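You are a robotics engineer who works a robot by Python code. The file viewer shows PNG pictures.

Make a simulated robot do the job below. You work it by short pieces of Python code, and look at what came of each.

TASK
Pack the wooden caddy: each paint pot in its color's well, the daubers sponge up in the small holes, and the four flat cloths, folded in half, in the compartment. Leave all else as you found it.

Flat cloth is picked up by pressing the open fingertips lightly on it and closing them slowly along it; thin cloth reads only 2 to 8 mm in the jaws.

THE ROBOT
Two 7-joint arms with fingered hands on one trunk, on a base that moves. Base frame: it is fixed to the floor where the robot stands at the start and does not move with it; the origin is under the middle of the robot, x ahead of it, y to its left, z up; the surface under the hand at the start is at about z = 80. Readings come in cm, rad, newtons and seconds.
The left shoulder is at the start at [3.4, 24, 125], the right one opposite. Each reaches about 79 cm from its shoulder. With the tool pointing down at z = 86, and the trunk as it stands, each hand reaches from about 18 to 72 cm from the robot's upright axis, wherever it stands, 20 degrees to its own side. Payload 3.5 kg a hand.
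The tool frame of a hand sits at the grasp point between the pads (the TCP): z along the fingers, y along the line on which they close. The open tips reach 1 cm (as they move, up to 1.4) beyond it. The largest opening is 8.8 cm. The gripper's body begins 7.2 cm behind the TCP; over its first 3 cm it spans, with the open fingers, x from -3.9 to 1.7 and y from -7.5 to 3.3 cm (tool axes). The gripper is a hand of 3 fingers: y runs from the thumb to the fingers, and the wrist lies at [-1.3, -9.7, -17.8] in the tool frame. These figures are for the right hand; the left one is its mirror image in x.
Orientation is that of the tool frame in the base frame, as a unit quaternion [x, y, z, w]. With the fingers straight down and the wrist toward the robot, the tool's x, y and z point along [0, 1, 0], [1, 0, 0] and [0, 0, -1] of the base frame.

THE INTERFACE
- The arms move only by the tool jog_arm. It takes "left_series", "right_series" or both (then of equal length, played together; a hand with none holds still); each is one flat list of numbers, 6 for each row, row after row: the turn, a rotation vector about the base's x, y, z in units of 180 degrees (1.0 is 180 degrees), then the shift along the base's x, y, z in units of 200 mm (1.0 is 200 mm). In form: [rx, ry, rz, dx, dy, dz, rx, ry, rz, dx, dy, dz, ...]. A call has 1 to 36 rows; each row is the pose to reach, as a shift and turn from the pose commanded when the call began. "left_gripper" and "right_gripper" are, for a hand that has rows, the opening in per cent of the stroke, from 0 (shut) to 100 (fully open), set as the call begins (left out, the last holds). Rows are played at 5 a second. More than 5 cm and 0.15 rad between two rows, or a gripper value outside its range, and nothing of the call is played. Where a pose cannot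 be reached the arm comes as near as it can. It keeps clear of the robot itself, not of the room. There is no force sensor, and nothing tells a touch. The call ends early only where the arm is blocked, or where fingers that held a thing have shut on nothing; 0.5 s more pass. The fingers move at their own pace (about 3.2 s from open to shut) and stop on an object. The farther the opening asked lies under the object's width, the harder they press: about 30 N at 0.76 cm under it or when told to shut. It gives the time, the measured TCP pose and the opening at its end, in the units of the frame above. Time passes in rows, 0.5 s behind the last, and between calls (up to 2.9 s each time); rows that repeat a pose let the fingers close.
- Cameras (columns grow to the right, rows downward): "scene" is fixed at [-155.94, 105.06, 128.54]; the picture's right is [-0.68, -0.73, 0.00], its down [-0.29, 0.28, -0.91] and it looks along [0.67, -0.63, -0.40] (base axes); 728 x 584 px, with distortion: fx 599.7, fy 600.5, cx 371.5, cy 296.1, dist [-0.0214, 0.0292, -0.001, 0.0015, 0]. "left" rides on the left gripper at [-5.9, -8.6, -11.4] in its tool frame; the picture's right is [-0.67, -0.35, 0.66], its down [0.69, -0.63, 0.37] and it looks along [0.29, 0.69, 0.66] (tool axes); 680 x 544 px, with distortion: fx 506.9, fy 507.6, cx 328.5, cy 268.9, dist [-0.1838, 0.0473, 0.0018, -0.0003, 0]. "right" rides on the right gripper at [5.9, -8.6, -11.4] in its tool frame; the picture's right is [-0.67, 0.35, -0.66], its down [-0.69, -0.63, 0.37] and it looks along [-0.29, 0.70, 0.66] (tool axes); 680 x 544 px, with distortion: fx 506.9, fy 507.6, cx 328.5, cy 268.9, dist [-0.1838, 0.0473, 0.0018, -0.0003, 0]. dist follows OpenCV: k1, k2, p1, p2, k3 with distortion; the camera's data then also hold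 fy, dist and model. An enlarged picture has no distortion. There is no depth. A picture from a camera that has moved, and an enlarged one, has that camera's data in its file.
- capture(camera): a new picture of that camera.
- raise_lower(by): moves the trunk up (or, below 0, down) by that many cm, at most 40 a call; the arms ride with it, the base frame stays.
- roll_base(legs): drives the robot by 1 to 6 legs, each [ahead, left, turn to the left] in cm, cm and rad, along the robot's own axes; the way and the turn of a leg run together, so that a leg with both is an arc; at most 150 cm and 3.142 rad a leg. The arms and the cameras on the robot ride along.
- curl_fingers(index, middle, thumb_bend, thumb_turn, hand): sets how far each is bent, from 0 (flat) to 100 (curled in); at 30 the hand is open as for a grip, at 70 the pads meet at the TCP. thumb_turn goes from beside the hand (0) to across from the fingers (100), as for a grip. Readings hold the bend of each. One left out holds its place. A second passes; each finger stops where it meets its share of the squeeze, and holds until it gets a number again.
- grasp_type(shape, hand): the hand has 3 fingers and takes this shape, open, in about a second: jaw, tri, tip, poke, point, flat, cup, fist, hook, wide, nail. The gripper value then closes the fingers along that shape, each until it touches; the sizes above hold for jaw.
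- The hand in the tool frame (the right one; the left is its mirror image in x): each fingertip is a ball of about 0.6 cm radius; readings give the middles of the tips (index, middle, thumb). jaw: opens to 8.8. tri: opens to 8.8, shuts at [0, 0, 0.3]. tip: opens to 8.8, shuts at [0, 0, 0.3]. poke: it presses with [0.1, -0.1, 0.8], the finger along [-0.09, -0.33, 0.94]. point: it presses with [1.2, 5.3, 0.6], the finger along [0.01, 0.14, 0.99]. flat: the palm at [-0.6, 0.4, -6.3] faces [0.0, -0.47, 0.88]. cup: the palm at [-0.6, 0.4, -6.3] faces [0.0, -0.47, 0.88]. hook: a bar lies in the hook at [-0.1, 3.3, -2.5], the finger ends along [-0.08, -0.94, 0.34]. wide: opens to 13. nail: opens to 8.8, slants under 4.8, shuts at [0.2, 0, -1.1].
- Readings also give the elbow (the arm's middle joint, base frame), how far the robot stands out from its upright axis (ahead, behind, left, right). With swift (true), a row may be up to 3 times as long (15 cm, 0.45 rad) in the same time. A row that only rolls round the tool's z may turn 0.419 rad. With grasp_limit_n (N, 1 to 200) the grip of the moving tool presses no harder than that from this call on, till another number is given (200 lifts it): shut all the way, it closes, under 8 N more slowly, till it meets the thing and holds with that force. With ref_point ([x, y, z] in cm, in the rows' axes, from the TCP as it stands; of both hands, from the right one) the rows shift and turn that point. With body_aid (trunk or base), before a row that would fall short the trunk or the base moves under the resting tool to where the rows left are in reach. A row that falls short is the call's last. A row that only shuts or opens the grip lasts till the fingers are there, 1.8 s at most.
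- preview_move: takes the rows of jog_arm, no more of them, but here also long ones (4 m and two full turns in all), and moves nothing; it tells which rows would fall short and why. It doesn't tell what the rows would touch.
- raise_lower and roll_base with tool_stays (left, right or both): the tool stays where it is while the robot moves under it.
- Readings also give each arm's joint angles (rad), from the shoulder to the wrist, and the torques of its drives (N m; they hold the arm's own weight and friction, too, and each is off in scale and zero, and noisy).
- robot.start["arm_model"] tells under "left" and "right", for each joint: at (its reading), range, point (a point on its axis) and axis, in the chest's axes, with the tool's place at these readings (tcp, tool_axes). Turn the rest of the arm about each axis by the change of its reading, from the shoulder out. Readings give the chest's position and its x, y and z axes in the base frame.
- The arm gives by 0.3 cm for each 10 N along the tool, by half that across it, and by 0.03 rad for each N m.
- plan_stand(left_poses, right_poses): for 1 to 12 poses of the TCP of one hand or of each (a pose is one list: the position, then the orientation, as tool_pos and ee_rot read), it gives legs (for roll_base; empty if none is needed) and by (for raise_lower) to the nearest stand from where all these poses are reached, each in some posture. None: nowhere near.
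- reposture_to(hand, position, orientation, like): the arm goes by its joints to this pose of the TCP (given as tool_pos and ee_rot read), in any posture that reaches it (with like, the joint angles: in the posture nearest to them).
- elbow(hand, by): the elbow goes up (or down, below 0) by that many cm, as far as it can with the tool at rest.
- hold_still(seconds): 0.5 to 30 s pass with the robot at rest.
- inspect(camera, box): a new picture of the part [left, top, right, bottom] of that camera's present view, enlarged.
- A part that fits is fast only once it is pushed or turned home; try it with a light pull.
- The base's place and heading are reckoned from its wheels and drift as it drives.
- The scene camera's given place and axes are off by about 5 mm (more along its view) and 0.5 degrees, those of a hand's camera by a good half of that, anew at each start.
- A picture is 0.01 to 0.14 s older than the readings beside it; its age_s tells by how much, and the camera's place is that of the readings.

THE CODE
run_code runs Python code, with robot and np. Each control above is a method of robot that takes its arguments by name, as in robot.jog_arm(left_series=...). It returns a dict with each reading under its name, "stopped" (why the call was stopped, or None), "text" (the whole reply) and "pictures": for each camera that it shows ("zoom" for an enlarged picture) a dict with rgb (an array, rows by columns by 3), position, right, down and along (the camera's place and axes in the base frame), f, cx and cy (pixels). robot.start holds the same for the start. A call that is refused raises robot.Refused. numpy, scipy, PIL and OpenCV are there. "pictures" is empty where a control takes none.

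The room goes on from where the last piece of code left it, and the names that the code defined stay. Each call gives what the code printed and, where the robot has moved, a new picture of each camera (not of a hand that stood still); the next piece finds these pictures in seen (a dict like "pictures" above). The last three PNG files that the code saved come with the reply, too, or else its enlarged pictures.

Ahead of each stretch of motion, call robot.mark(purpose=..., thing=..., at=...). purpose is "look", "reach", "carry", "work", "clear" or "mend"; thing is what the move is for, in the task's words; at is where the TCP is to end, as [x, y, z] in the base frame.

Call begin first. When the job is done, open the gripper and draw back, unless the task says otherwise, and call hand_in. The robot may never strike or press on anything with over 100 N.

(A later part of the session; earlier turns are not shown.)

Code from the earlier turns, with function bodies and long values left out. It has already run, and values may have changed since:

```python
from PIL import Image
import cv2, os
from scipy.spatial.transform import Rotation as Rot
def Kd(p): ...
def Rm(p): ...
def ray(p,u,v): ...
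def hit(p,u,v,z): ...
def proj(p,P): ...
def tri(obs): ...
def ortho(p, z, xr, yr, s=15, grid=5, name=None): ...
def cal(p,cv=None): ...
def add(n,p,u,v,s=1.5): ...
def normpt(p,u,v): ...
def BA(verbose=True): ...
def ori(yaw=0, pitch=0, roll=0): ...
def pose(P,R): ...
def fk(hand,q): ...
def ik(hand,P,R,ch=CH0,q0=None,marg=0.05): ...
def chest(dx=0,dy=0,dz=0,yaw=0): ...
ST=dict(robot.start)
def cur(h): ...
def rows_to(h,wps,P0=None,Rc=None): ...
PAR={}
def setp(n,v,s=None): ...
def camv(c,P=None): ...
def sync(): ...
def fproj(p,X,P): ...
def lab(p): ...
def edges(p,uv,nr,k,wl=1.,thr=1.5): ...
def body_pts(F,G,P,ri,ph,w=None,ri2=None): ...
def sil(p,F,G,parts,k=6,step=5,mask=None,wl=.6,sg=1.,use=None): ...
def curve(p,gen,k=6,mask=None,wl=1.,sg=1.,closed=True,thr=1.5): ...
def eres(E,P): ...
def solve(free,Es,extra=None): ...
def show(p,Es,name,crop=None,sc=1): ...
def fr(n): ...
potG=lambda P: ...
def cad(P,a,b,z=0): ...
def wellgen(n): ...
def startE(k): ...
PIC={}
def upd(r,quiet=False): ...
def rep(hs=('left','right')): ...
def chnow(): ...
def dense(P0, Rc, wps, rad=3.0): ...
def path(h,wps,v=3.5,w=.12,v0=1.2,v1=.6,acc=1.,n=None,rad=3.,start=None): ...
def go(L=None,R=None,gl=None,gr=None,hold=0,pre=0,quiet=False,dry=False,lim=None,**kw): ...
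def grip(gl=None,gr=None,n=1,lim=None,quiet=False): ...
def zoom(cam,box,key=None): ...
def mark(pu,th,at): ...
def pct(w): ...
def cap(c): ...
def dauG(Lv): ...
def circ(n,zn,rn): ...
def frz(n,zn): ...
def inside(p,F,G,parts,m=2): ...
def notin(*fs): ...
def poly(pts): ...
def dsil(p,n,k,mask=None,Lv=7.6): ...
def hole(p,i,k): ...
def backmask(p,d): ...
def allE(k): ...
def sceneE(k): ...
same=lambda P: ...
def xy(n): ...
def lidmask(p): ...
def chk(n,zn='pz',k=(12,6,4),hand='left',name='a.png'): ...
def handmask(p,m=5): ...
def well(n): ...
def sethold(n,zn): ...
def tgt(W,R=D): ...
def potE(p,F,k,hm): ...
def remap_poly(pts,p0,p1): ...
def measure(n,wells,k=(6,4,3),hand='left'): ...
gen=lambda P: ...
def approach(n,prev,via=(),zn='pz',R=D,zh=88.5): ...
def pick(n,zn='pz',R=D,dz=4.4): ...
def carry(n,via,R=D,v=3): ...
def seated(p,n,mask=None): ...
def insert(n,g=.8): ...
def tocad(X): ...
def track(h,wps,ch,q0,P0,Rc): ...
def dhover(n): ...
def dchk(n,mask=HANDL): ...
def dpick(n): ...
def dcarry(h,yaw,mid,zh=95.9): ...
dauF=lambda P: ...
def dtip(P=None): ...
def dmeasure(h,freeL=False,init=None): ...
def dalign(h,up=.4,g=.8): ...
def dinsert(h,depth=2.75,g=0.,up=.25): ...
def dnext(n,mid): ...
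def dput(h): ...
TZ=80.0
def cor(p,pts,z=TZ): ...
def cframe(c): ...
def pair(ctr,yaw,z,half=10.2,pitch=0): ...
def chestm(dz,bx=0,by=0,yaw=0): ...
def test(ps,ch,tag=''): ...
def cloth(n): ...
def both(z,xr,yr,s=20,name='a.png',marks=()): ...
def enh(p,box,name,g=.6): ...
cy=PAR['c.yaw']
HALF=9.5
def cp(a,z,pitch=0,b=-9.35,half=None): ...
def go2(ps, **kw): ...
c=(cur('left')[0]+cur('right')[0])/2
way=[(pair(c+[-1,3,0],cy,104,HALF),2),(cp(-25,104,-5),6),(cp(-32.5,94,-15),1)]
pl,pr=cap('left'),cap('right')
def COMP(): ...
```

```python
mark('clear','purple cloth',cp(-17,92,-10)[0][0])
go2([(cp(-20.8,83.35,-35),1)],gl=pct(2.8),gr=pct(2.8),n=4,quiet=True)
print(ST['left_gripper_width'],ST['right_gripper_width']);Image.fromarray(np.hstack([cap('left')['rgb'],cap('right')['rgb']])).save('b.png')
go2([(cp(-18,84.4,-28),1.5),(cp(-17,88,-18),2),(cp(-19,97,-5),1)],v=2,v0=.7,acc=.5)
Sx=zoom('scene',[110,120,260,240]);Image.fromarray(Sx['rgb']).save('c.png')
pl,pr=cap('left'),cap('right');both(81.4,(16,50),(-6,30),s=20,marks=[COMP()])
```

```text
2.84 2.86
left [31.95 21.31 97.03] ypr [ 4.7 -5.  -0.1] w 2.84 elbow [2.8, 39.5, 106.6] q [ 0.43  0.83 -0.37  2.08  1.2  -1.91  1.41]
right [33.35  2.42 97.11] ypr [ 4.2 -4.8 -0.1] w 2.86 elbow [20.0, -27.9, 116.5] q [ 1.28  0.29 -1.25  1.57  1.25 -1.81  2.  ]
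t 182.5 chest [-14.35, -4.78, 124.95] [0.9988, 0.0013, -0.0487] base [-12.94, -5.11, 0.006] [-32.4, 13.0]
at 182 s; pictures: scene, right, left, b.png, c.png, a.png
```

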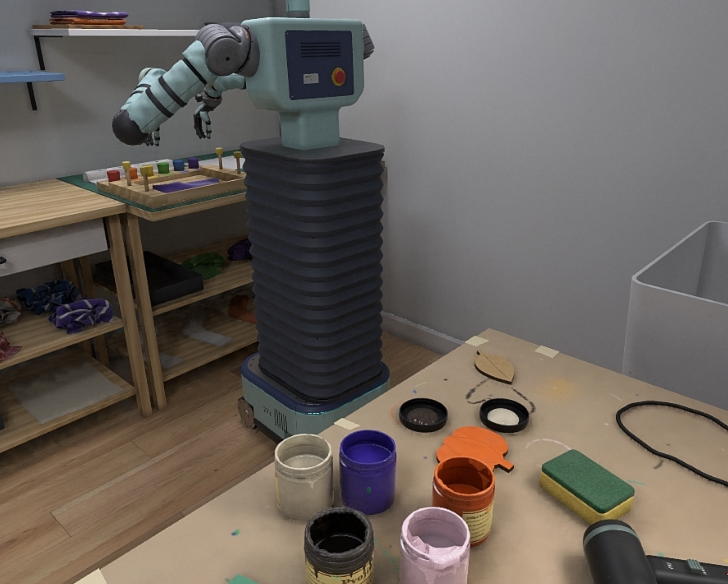

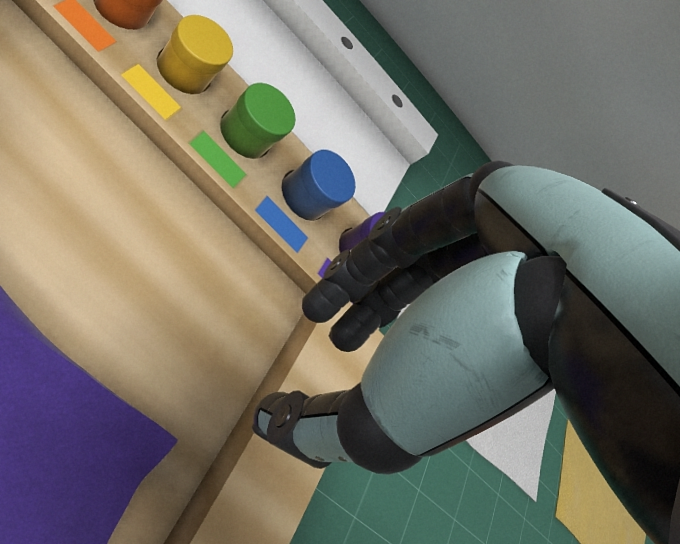

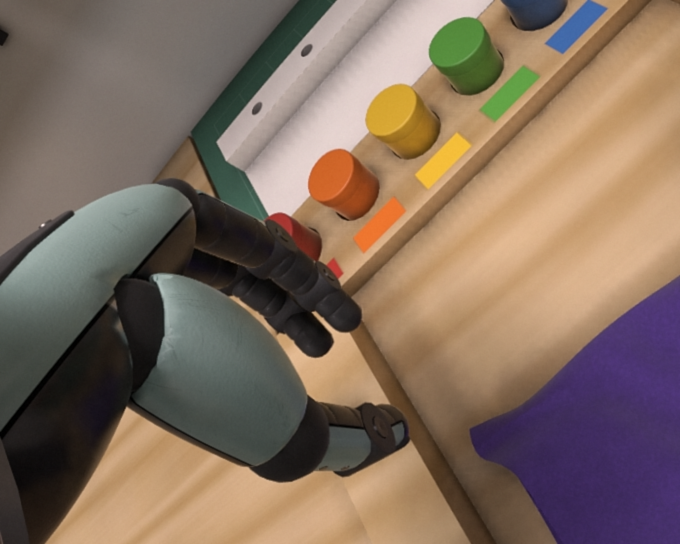

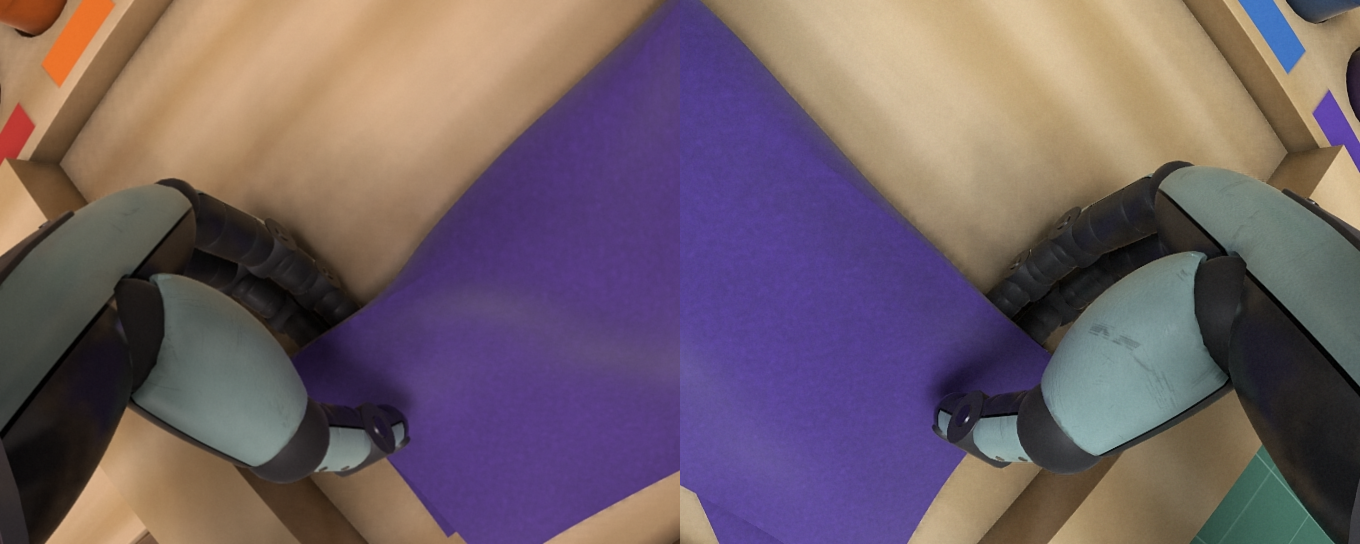

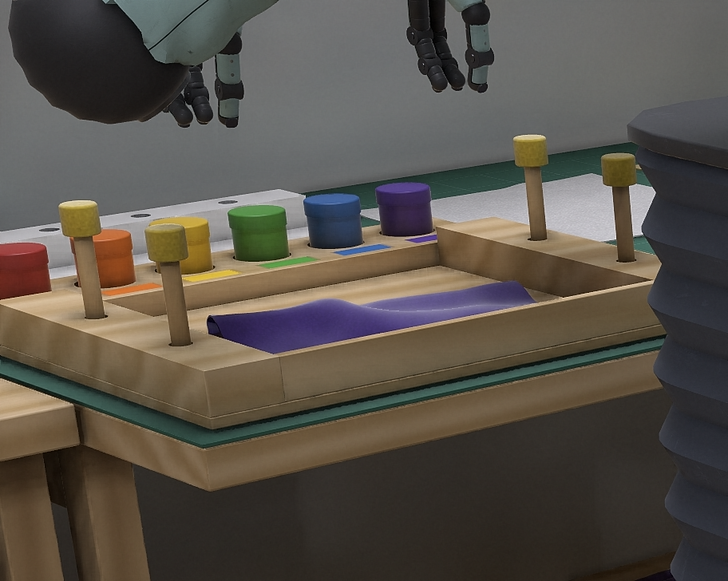

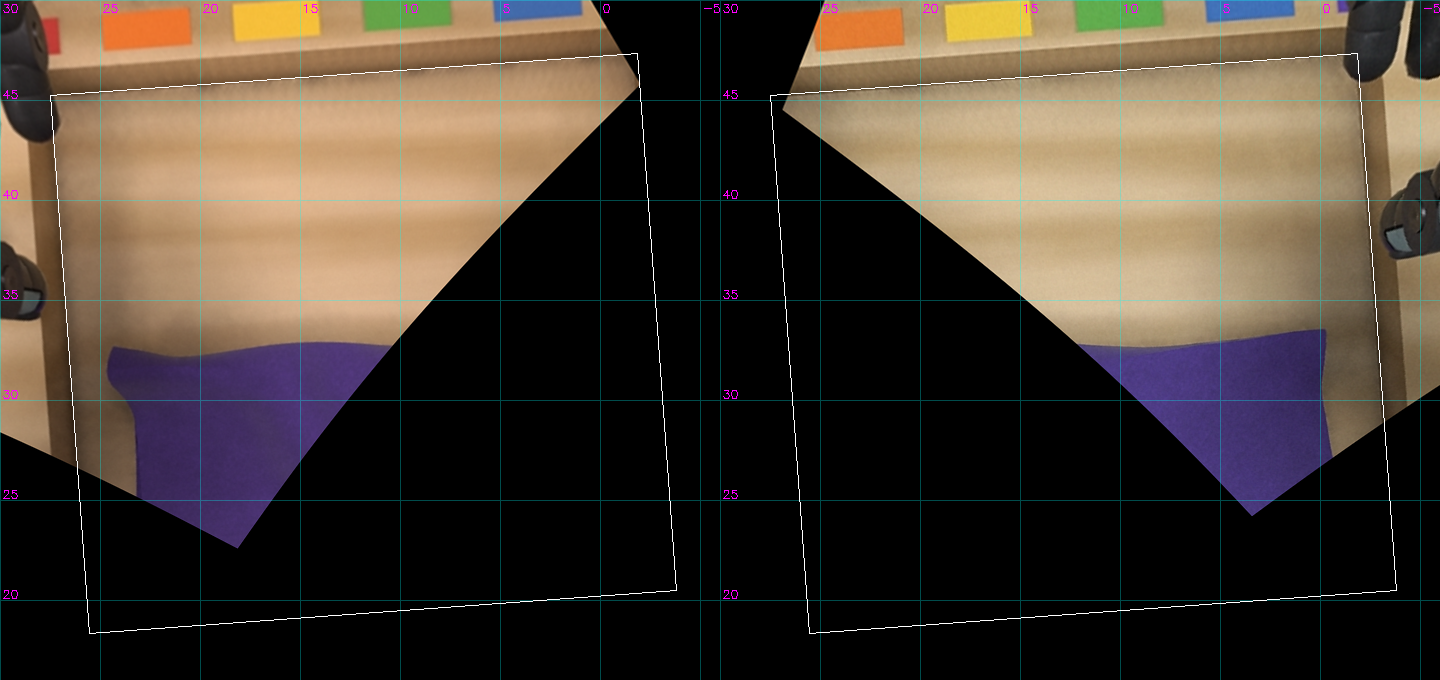

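```python
c,y=cframe(cloth('white'));hp=pair(c,y,85.5,9.8,.6)
mark('reach','white cloth',hp[0][0]-[0,0,4.6])
upd(robot.roll_base(legs=[[11,-12,0]]),True)
upd(robot.raise_lower(by=-5))
go2([(pair(c+[-3,3],y,92,9.8,.6),4),(hp,1)],gl=pct(8),gr=pct(8))
pl,pr=cap('left'),cap('right')
both(TZ,(50,85),(-42,-2),s=18,marks=[cloth('white'),cloth('yellow'),cur('left')[0],cur('right')[0]])
for p in [pair(c,y,80.8,9.8,.6)]: go2([(p,1)],dry=True)
```

```text
left [42.99  8.69 92.08] ypr [ 4.7 -5.   0. ] w 2.84 elbow [15.7, 30.4, 106.7] q [ 0.55  1.05 -0.55  2.14  1.23 -1.75  1.54]
right [ 44.34 -10.21  92.09] ypr [ 4.2 -4.9  0.1] w 2.86 elbow [30.3, -40.0, 106.5] q [ 1.15  0.23 -1.06  1.62  1.18 -2.01  1.97]
t 185.6 chest [-2.06, -17.36, 119.85] [0.996, 0.0015, -0.0897] base [-2.11, -17.55, 0.005] [-27.5, 18.0]
left [ 63.44 -11.9   85.45] ypr [ 3.3  0.4 -0.1] w 7.82 elbow [30.3, 6.0, 106.5] q [ 1.13  0.25 -0.86  0.91  0.78 -1.27  1.28]
right [ 64.62 -31.42  85.45] ypr [ 3.7  0.5 -0. ] w 8.08 elbow [30.1, -47.9, 107.6] q [ 1.1   0.49 -0.94  1.    0.96 -1.1   1.02]
t 189.1 chest [-1.88, -17.55, 119.86] [0.9958, 0.0017, -0.0912] base [-2.11, -17.55, 0.005] [-27.5, 18.0]
3 rows; every row is in reach
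left fingertips at the last pose, as now bent (base frame): [[67.9, -12.0, 80.6], [67.8, -10.6, 80.6], [58.7, -12.0, 80.5]]
right fingertips at the last pose, as now bent (base frame): [[68.9, -30.6, 80.5], [69.1, -32.1, 80.5], [59.8, -31.6, 80.5]]
at 189 s; pictures: scene, right, left, a.png
```

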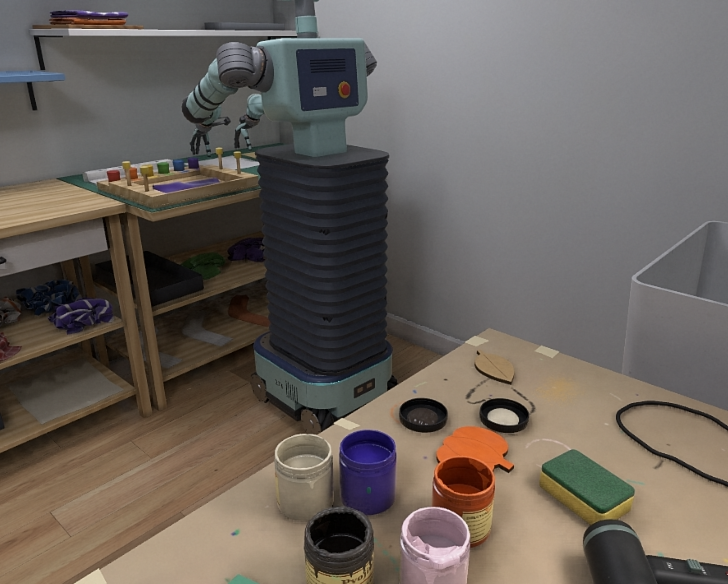

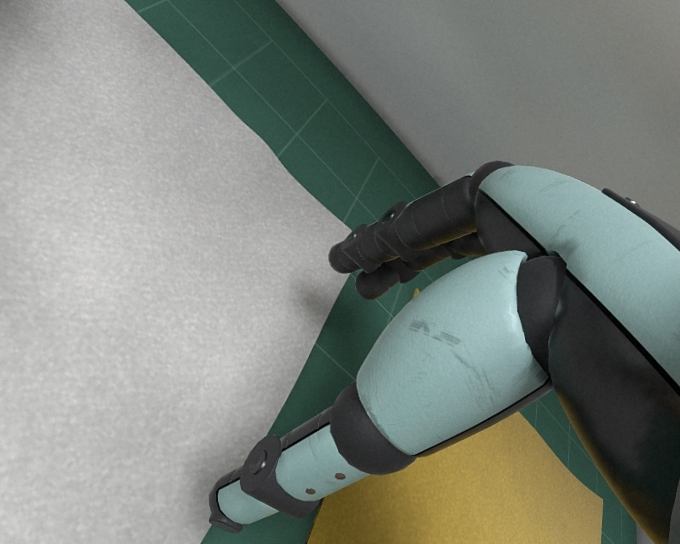

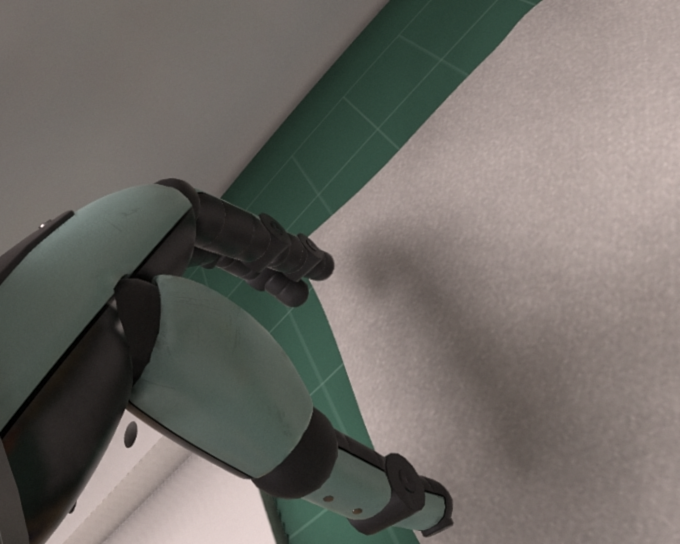

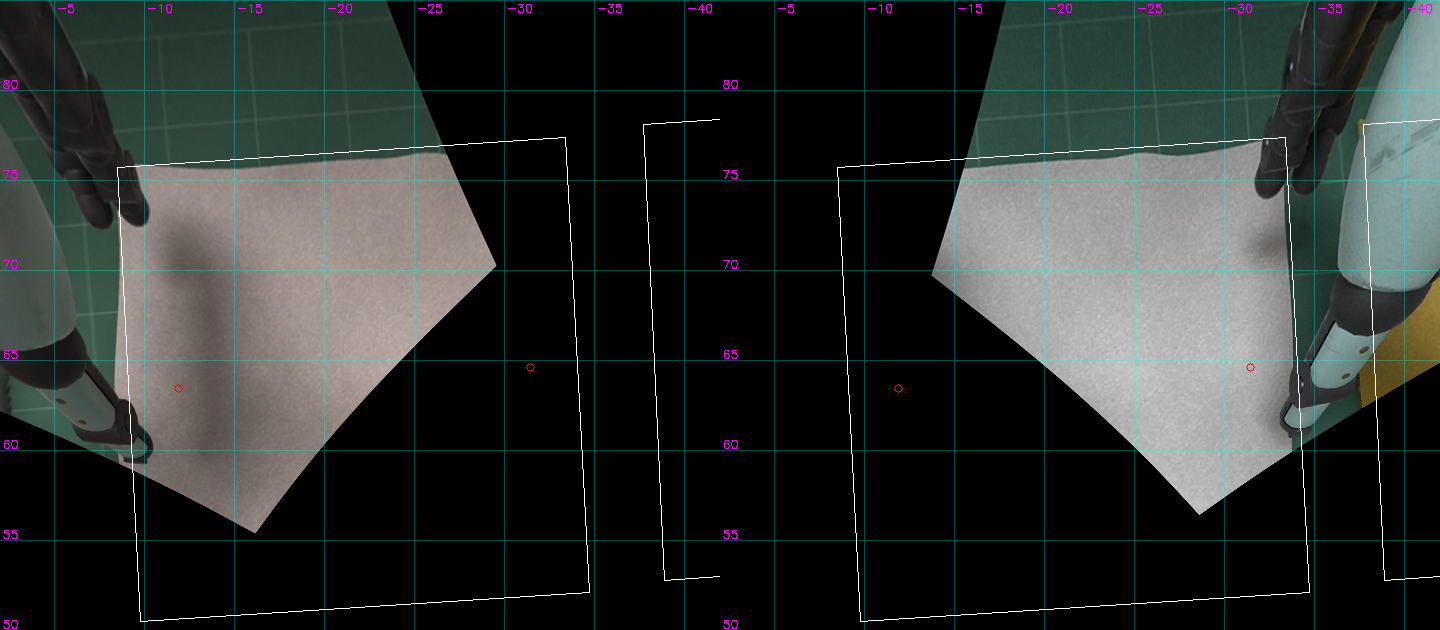

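```python
def touch(name,PL,PR,yaw):
    R=ori(yaw,.6);mark('reach',name+' cloth',PL)
    go(L=[(PL,R)],R=[(PR,R)],v=1.5,v1=.2,acc=.35,quiet=True);print(cur('left')[0],cur('right')[0])
    mark('work',name+' cloth',PL)
    grip(gl=pct(5),gr=pct(5),lim=200,quiet=True)
    for h in('left','right'): print(h,cur(h)[0],ST[h+'_gripper_width'],ST[h+'_fingertips'])
touch('white',(63.3,-11.4,80.9),(64.45,-30.8,80.9),3.5)
```

```text
[ 63.32 -11.39  81.02] [ 64.38 -30.79  81.04]
STOPPED: stopped in row 1 (left hand): the held thing left the tool; the commanded pose is now the measured one
left [ 63.38 -11.26  81.07] 5.59 [[-0.45, 3.05, 0.29], [0.87, 3.19, 0.29], [0.03, -3.73, 0.17]]
right [ 64.45 -30.75  81.08] 5.26 [[0.46, 3.11, 0.3], [-0.96, 3.23, 0.32], [0.01, -3.44, 0.23]]
at 192 s; pictures: scene, right, left
```

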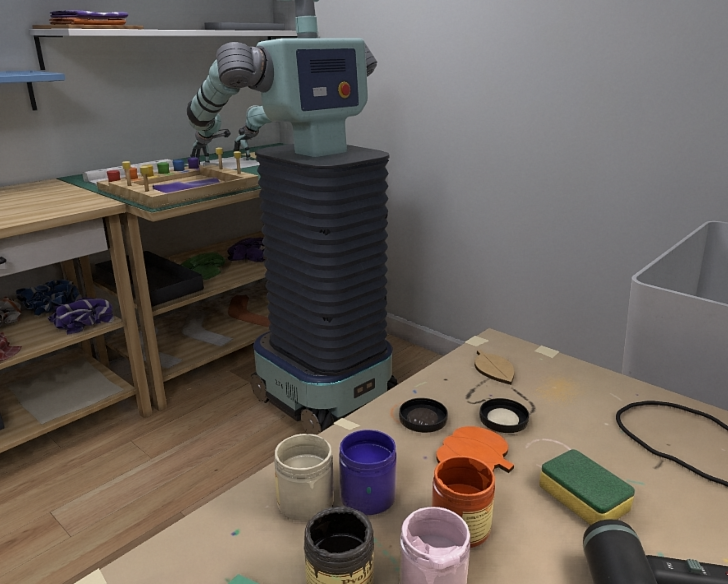

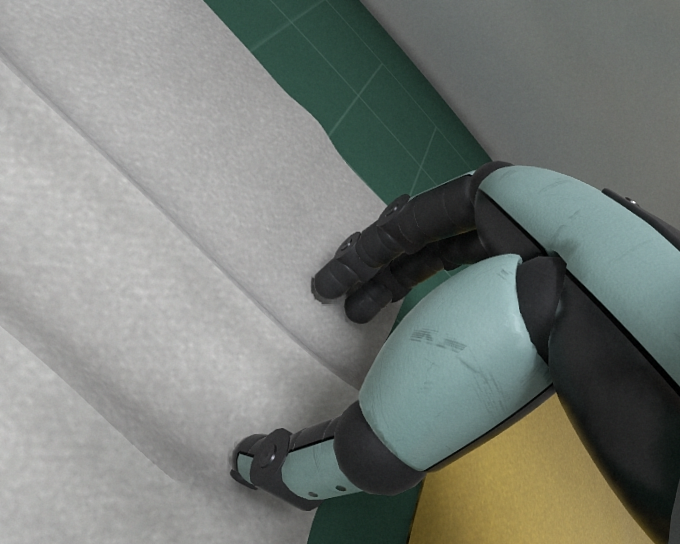

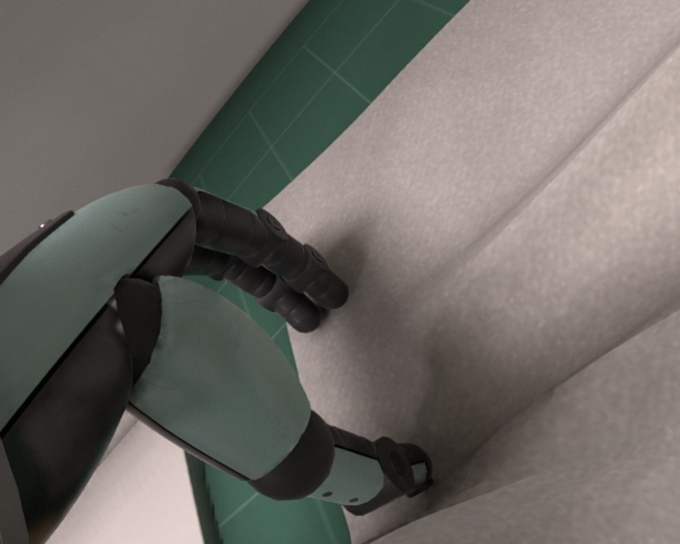

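```python
pl,pr=cap('left'),cap('right')
def both(z,xr,yr,s=20,name='a.png',marks=(),cl=False):
    ims=[]
    for p in (PIC['left'],PIC['right']):
        q=cal(p)
        if cl:
            l=cv2.cvtColor(np.ascontiguousarray(p['rgb']),cv2.COLOR_RGB2LAB);l[...,0]=cv2.createCLAHE(2.5,(3,3)).apply(cv2.GaussianBlur(l[...,0],(0,0),1));q['rgb']=cv2.cvtColor(l,cv2.COLOR_LAB2RGB)
        im=ortho(q,z,xr,yr,s=s)
        for m in marks:
            m=np.atleast_2d(m);q=np.stack([(yr[1]-m[:,1])*s,(xr[1]-m[:,0])*s],1).round().astype(np.int32)
            if len(q)>1: cv2.polylines(im,[q],True,(255,255,255),1)
            else: cv2.circle(im,tuple(int(v) for v in q[0]),4,(255,0,0),1)
        ims.append(im)
    Image.fromarray(np.hstack(ims)).save(name)
both(TZ,(52,80),(-38,-5),s=22,marks=[cloth('white'),cur('left')[0],cur('right')[0]],cl=True)
zoom('scene',[180,120,270,190]);Image.fromarray(zoom('scene',[180,120,270,190])['rgb']).save('b.png')
```

```text
at 192 s; pictures: a.png, b.png
```

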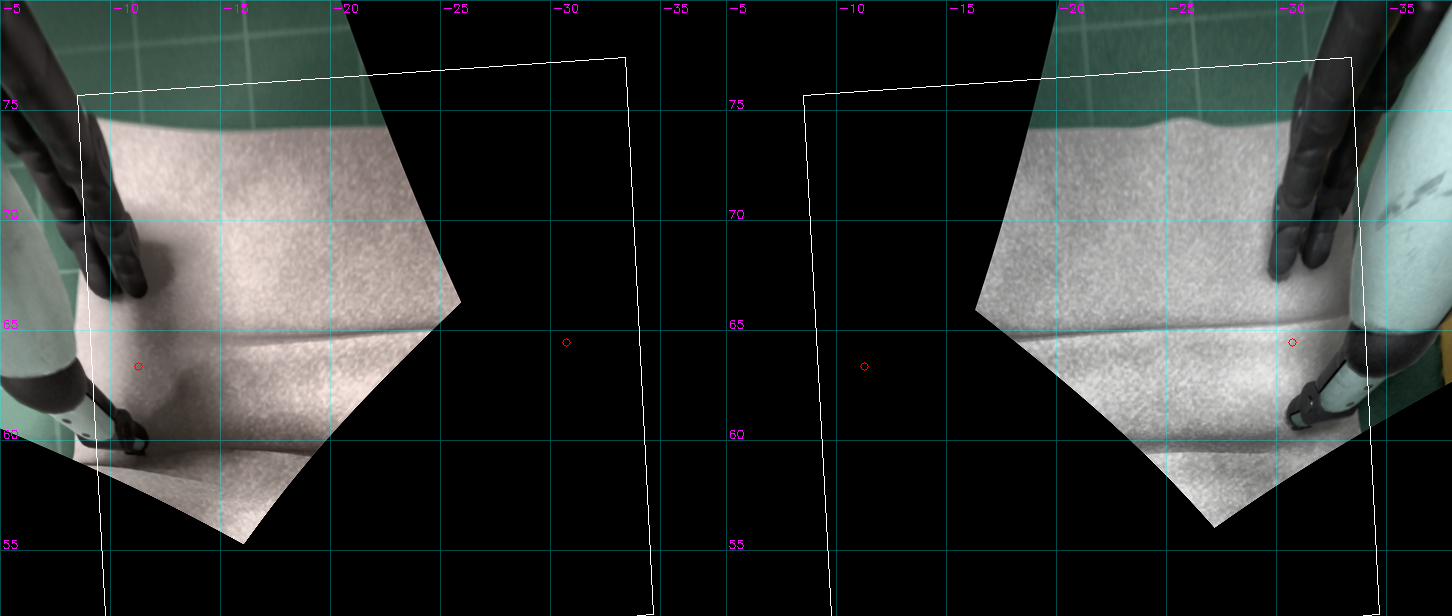

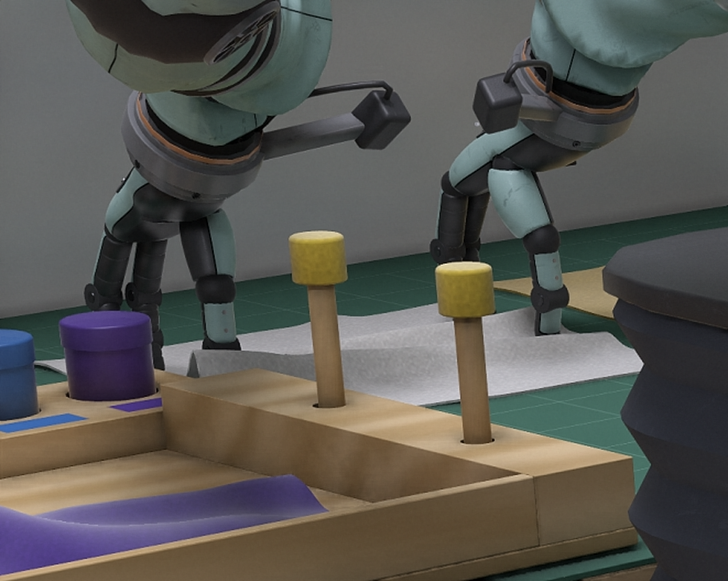

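```python
R=ori(3,1.3);PL=np.array([62.5,-11.3,80.9]);PR=np.array([62.9,-30.7,80.9])
mark('mend','white cloth',PL)
l0,r0=cur('left')[0],cur('right')[0]
go(L=[(l0+[0,0,2.4],R,1),(PL+[0,0,2.6],R)],R=[(r0+[0,0,1.8],R,1),(PR+[0,0,2.2],R)],v=1.2,v0=.8,quiet=True)
go(L=[(PL+[0,0,2.0],R,.3),(PL,R)],R=[(PR+[0,0,1.8],R,.3),(PR,R)],gl=pct(6.7),gr=pct(6.7),v=.5,v0=.2,v1=.2,acc=.3)
pl,pr=cap('left'),cap('right');both(TZ,(52,80),(-38,-5),s=22,marks=[cloth('white'),cur('left')[0],cur('right')[0]],cl=True)
for h in('left','right'): print(h,ST[h+'_fingertips'])
```

```text
left [ 62.5  -11.34  81.06] ypr [3.3 1.3 0.1] w 6.62 elbow [29.2, 5.7, 104.6] q [ 1.07  0.22 -0.89  0.85  0.67 -1.16  1.27]
right [ 62.91 -30.73  81.08] ypr [2.6 1.1 0.1] w 6.82 elbow [28.9, -47.3, 105.2] q [ 1.03  0.44 -0.95  0.99  0.83 -1.03  1.08]
t 194.9 chest [-2.02, -17.53, 119.88] [0.996, 0.0017, -0.0898] base [-2.11, -17.55, 0.005] [-27.4, 18.0]
left [[-0.56, 3.82, 0.36], [0.92, 3.92, 0.3], [0.02, -3.92, 0.26]]
right [[0.49, 3.9, 0.28], [-0.97, 3.96, 0.3], [0.0, -3.86, 0.28]]
at 195 s; pictures: scene, right, left, a.png
```

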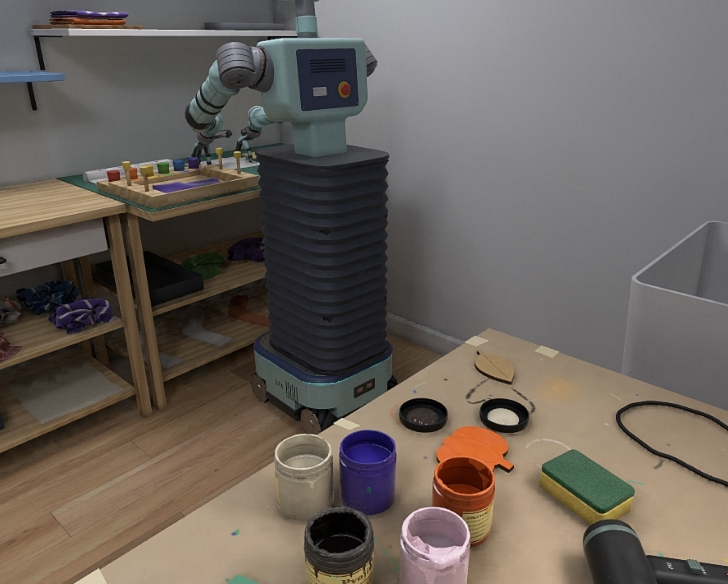

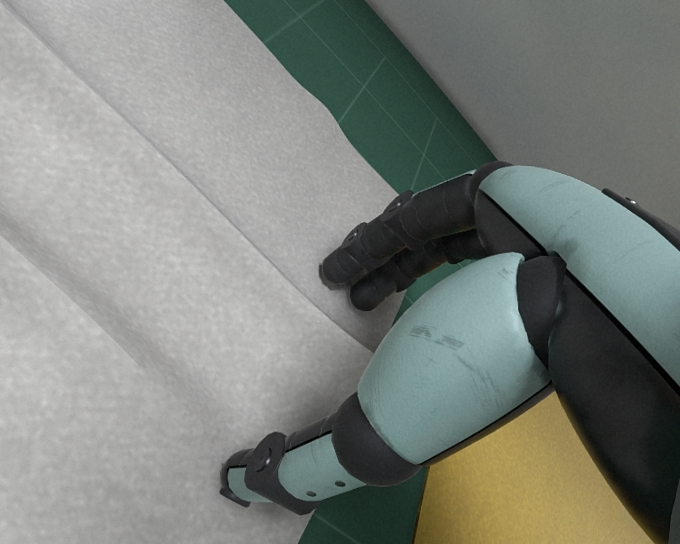

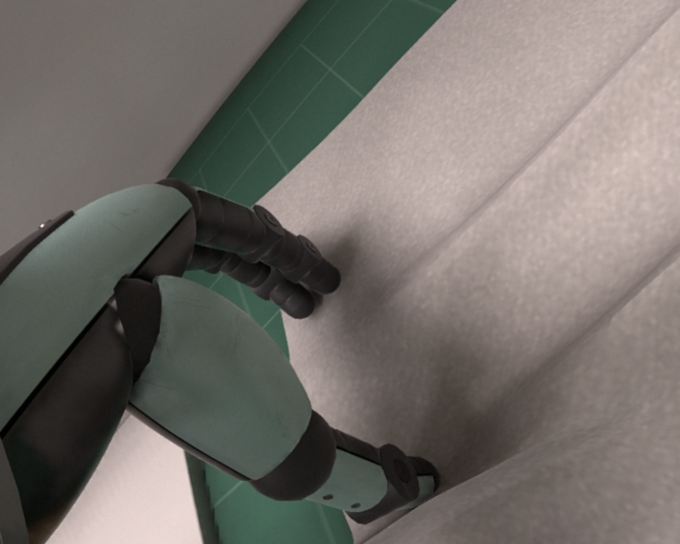

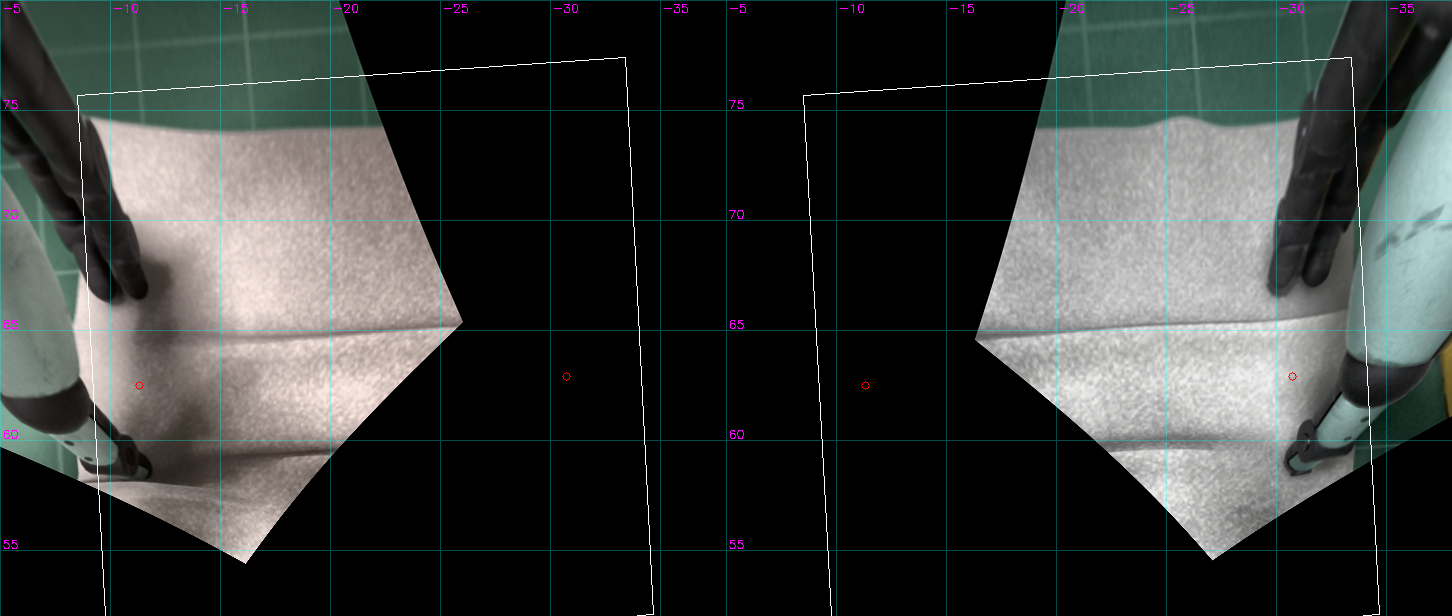

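```python
mark('work','white cloth',cur('left')[0])
grip(gl=0,gr=0,n=2,lim=200)
for h in('left','right'): print(h,ST[h+'_fingertips'],ST[h+'_bend'])
pl,pr=cap('left'),cap('right');both(TZ,(52,80),(-38,-5),s=22,marks=[cloth('white'),cur('left')[0],cur('right')[0]],cl=True)
Image.fromarray(zoom('scene',[180,120,270,190])['rgb']).save('b.png')
```

```text
left [ 62.54 -11.41  81.06] ypr [3.3 1.4 0. ] w 0.05 elbow [29.2, 5.5, 104.6] q [ 1.07  0.22 -0.89  0.84  0.66 -1.15  1.27]
right [ 62.98 -30.61  81.17] ypr [2.6 1.3 0.1] w 0.0 elbow [28.9, -47.2, 105.2] q [ 1.03  0.44 -0.95  0.99  0.83 -1.03  1.08]
t 198.8 chest [-2.06, -17.51, 119.87] [0.996, 0.0017, -0.0895] base [-2.11, -17.55, 0.005] [-27.4, 18.0]
left [[-0.48, -0.48, 0.17], [0.61, 0.19, 0.11], [0.22, -1.19, 0.11]] [73.0, 72.0, 62.0, 100.0]
right [[0.44, 0.01, 0.34], [-0.98, -0.06, 0.16], [-0.01, -1.28, 0.11]] [71.0, 72.0, 63.0, 100.0]
at 199 s; pictures: scene, right, left, a.png, b.png
```

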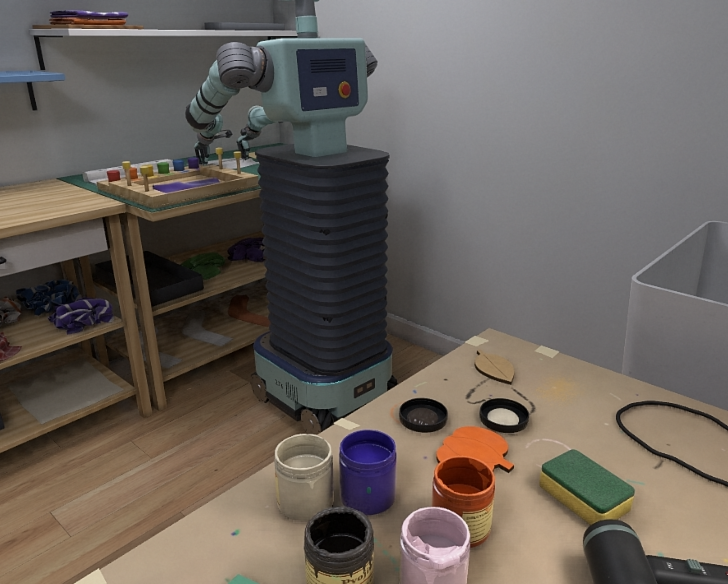

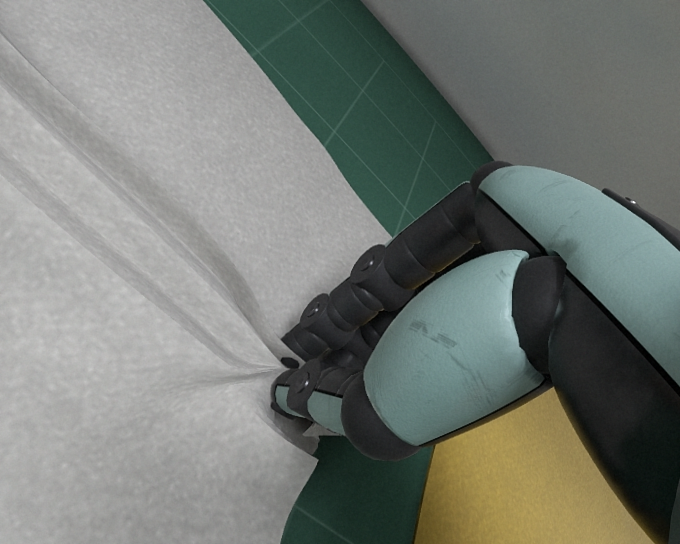

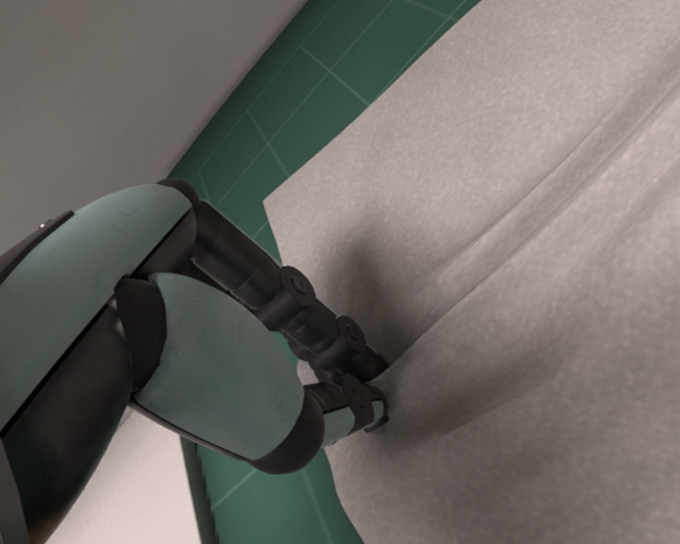

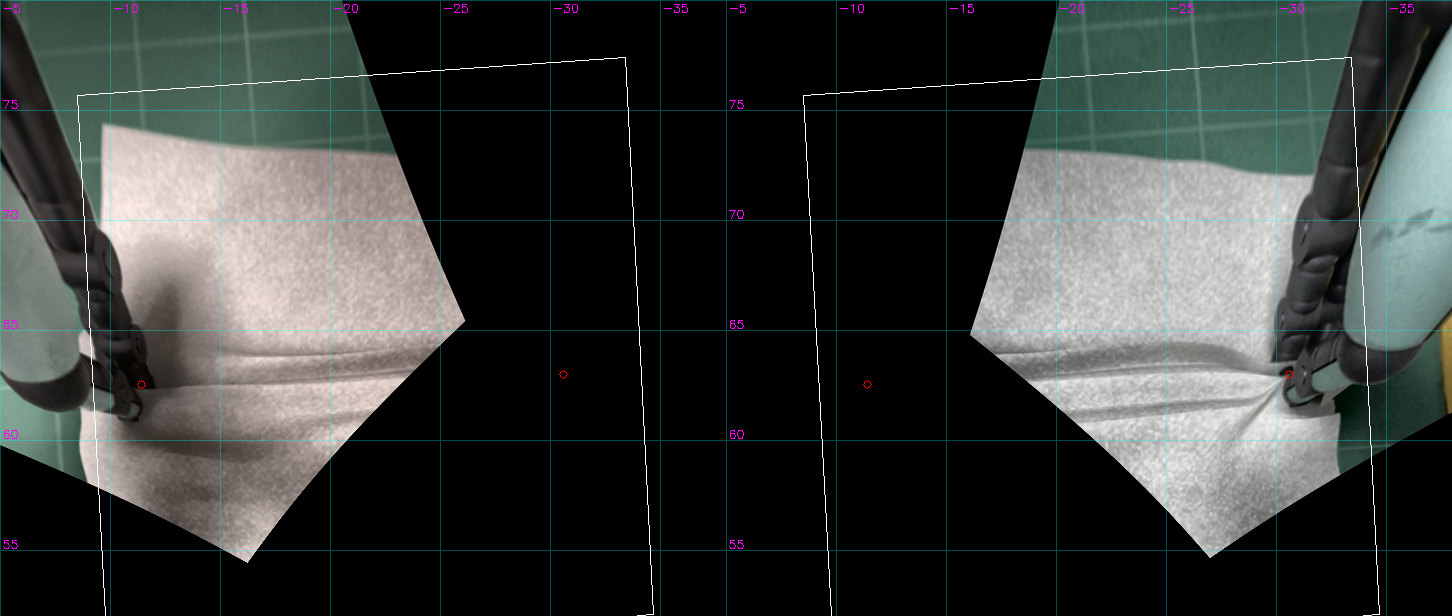

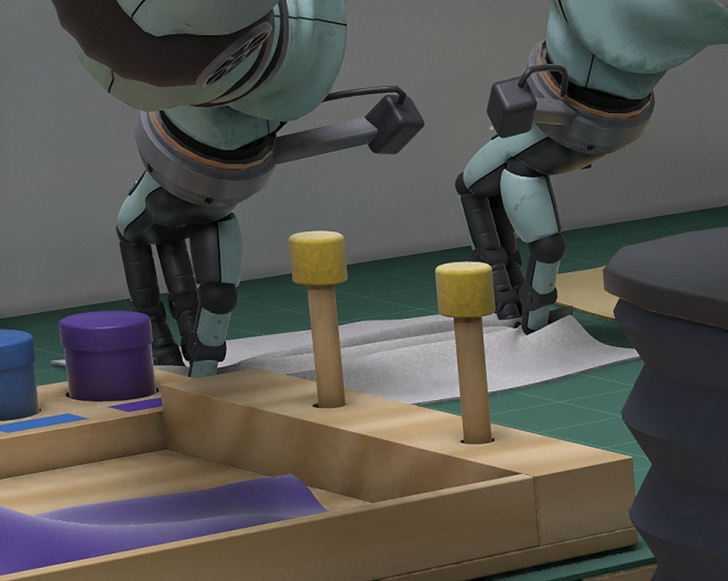

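```python
c=(cur('left')[0]+cur('right')[0])/2
mark('carry','white cloth',[60,-11.4,101])
go2([(pair(c-[.3,0,0],np.radians(2),85.5,9.55),1)],v=1.2,v0=.5,v1=.8,acc=.4)
for h in('left','right'): print(h,ST[h+'_fingertips'],ST[h+'_bend'])
Image.fromarray(zoom('scene',[180,110,270,180])['rgb']).save('b.png')
```

```text
left [ 62.12 -11.42  85.26] ypr [ 1.8  0.2 -0.2] w 0.01 elbow [29.5, 7.5, 105.2] q [ 1.07  0.28 -0.82  1.02  0.76 -1.32  1.27]
right [ 62.75 -30.62  85.24] ypr [ 2.3  0.2 -0.2] w 0.0 elbow [29.3, -48.6, 106.4] q [ 1.05  0.5  -0.91  1.12  0.91 -1.2   1.13]
t 200.4 chest [-1.91, -17.52, 119.85] [0.9959, 0.0016, -0.091] base [-2.12, -17.55, 0.005] [-27.4, 18.0]
left [[-0.48, -0.48, 0.17], [0.61, 0.19, 0.11], [0.23, -1.21, 0.11]] [73.0, 72.0, 62.0, 100.0]
right [[0.64, -0.03, 0.3], [-1.09, -0.18, 0.31], [-0.03, -1.22, 0.26]] [71.0, 72.0, 64.0, 100.0]
at 200 s; pictures: scene, right, left, b.png
```

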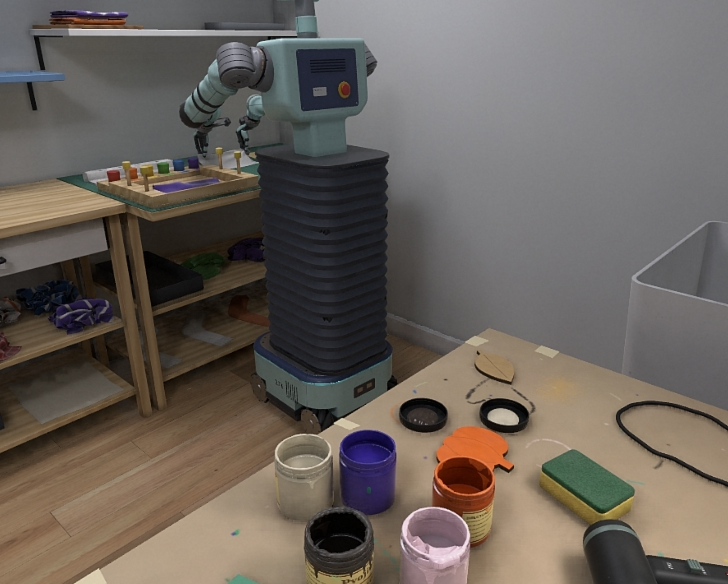

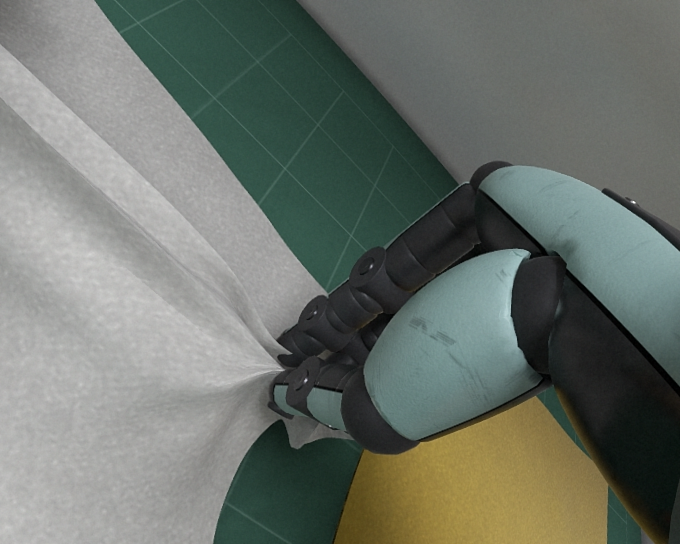

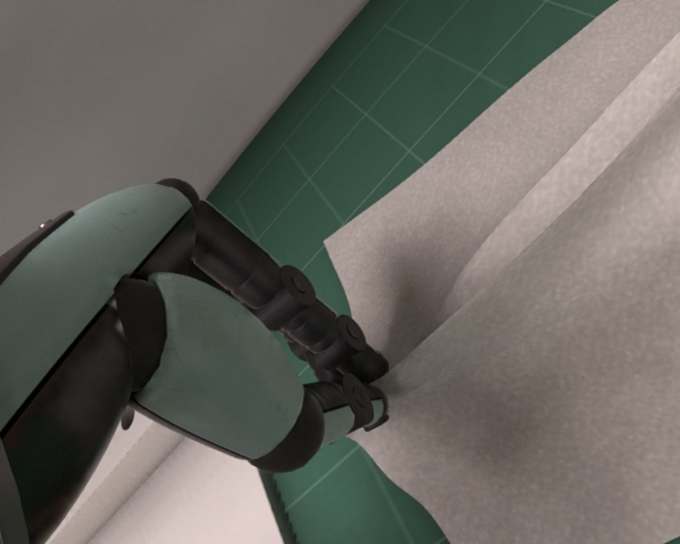

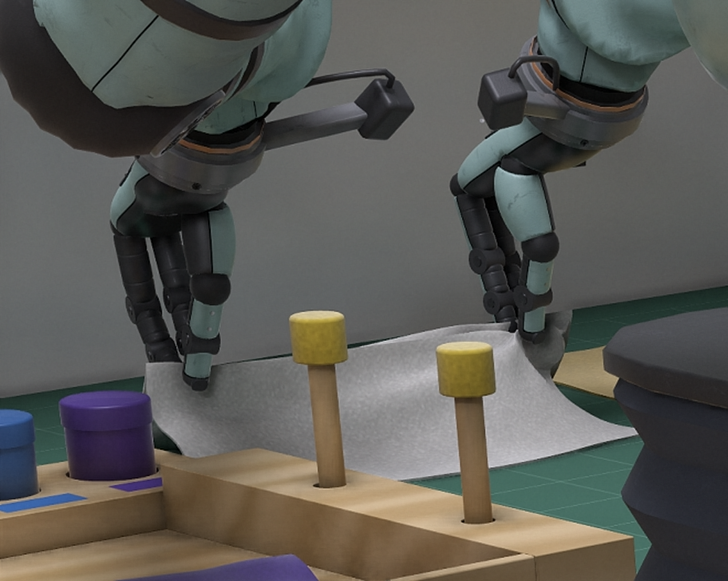

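```python
HALF=9.6
c=(cur('left')[0]+cur('right')[0])/2
go2([(pair(c+[-.5,0,0],cy,94,HALF),3),(pair(c+[-2,2,0],cy,101,HALF,6),1)],v=2.2,v0=.8,v1=.8,acc=.5,quiet=True)
mark('carry','white cloth',cp(-15.8,83.3,30)[0][0])
upd(robot.roll_base(legs=[[-8,14.5,0]]))
go2([(cp(.5,99,15),1)],v=3,v0=.8,acc=.6)
Image.fromarray(zoom('scene',[90,90,260,226])['rgb']).save('b.png')
```

```text
left [ 51.39   5.35 101.06] ypr [ 4.4  5.7 -0.2] w 0.01 elbow [22.5, 25.8, 108.3] q [ 1.13  0.43 -0.66  1.48  0.99 -1.87  1.51]
right [ 52.76 -13.77 101.14] ypr [ 4.   5.8 -0.2] w 0.0 elbow [22.5, -37.4, 112.0] q [ 1.19  0.65 -0.82  1.48  1.12 -1.56  1.33]
t 204.3 chest [-10.48, -2.49, 119.83] [0.9962, 0.0016, -0.0875] base [-10.2, -3.43, -0.002] [-27.4, 18.0]
left [51.65 22.49 98.88] ypr [ 4.1 15.1  0.3] w 0.0 elbow [14.9, 39.1, 106.8] q [ 0.82  0.84 -0.54  1.72  0.87 -1.44  1.24]
right [52.99  3.4  98.84] ypr [ 4.  14.9  0. ] w 0.0 elbow [24.1, -23.6, 111.2] q [ 1.32  0.21 -0.98  1.19  0.76 -1.5   1.57]
t 206.9 chest [-10.07, -3.08, 119.77] [0.9958, 0.0021, -0.0915] base [-10.2, -3.44, -0.002] [-27.4, 18.0]
at 207 s; pictures: scene, right, left, b.png
```

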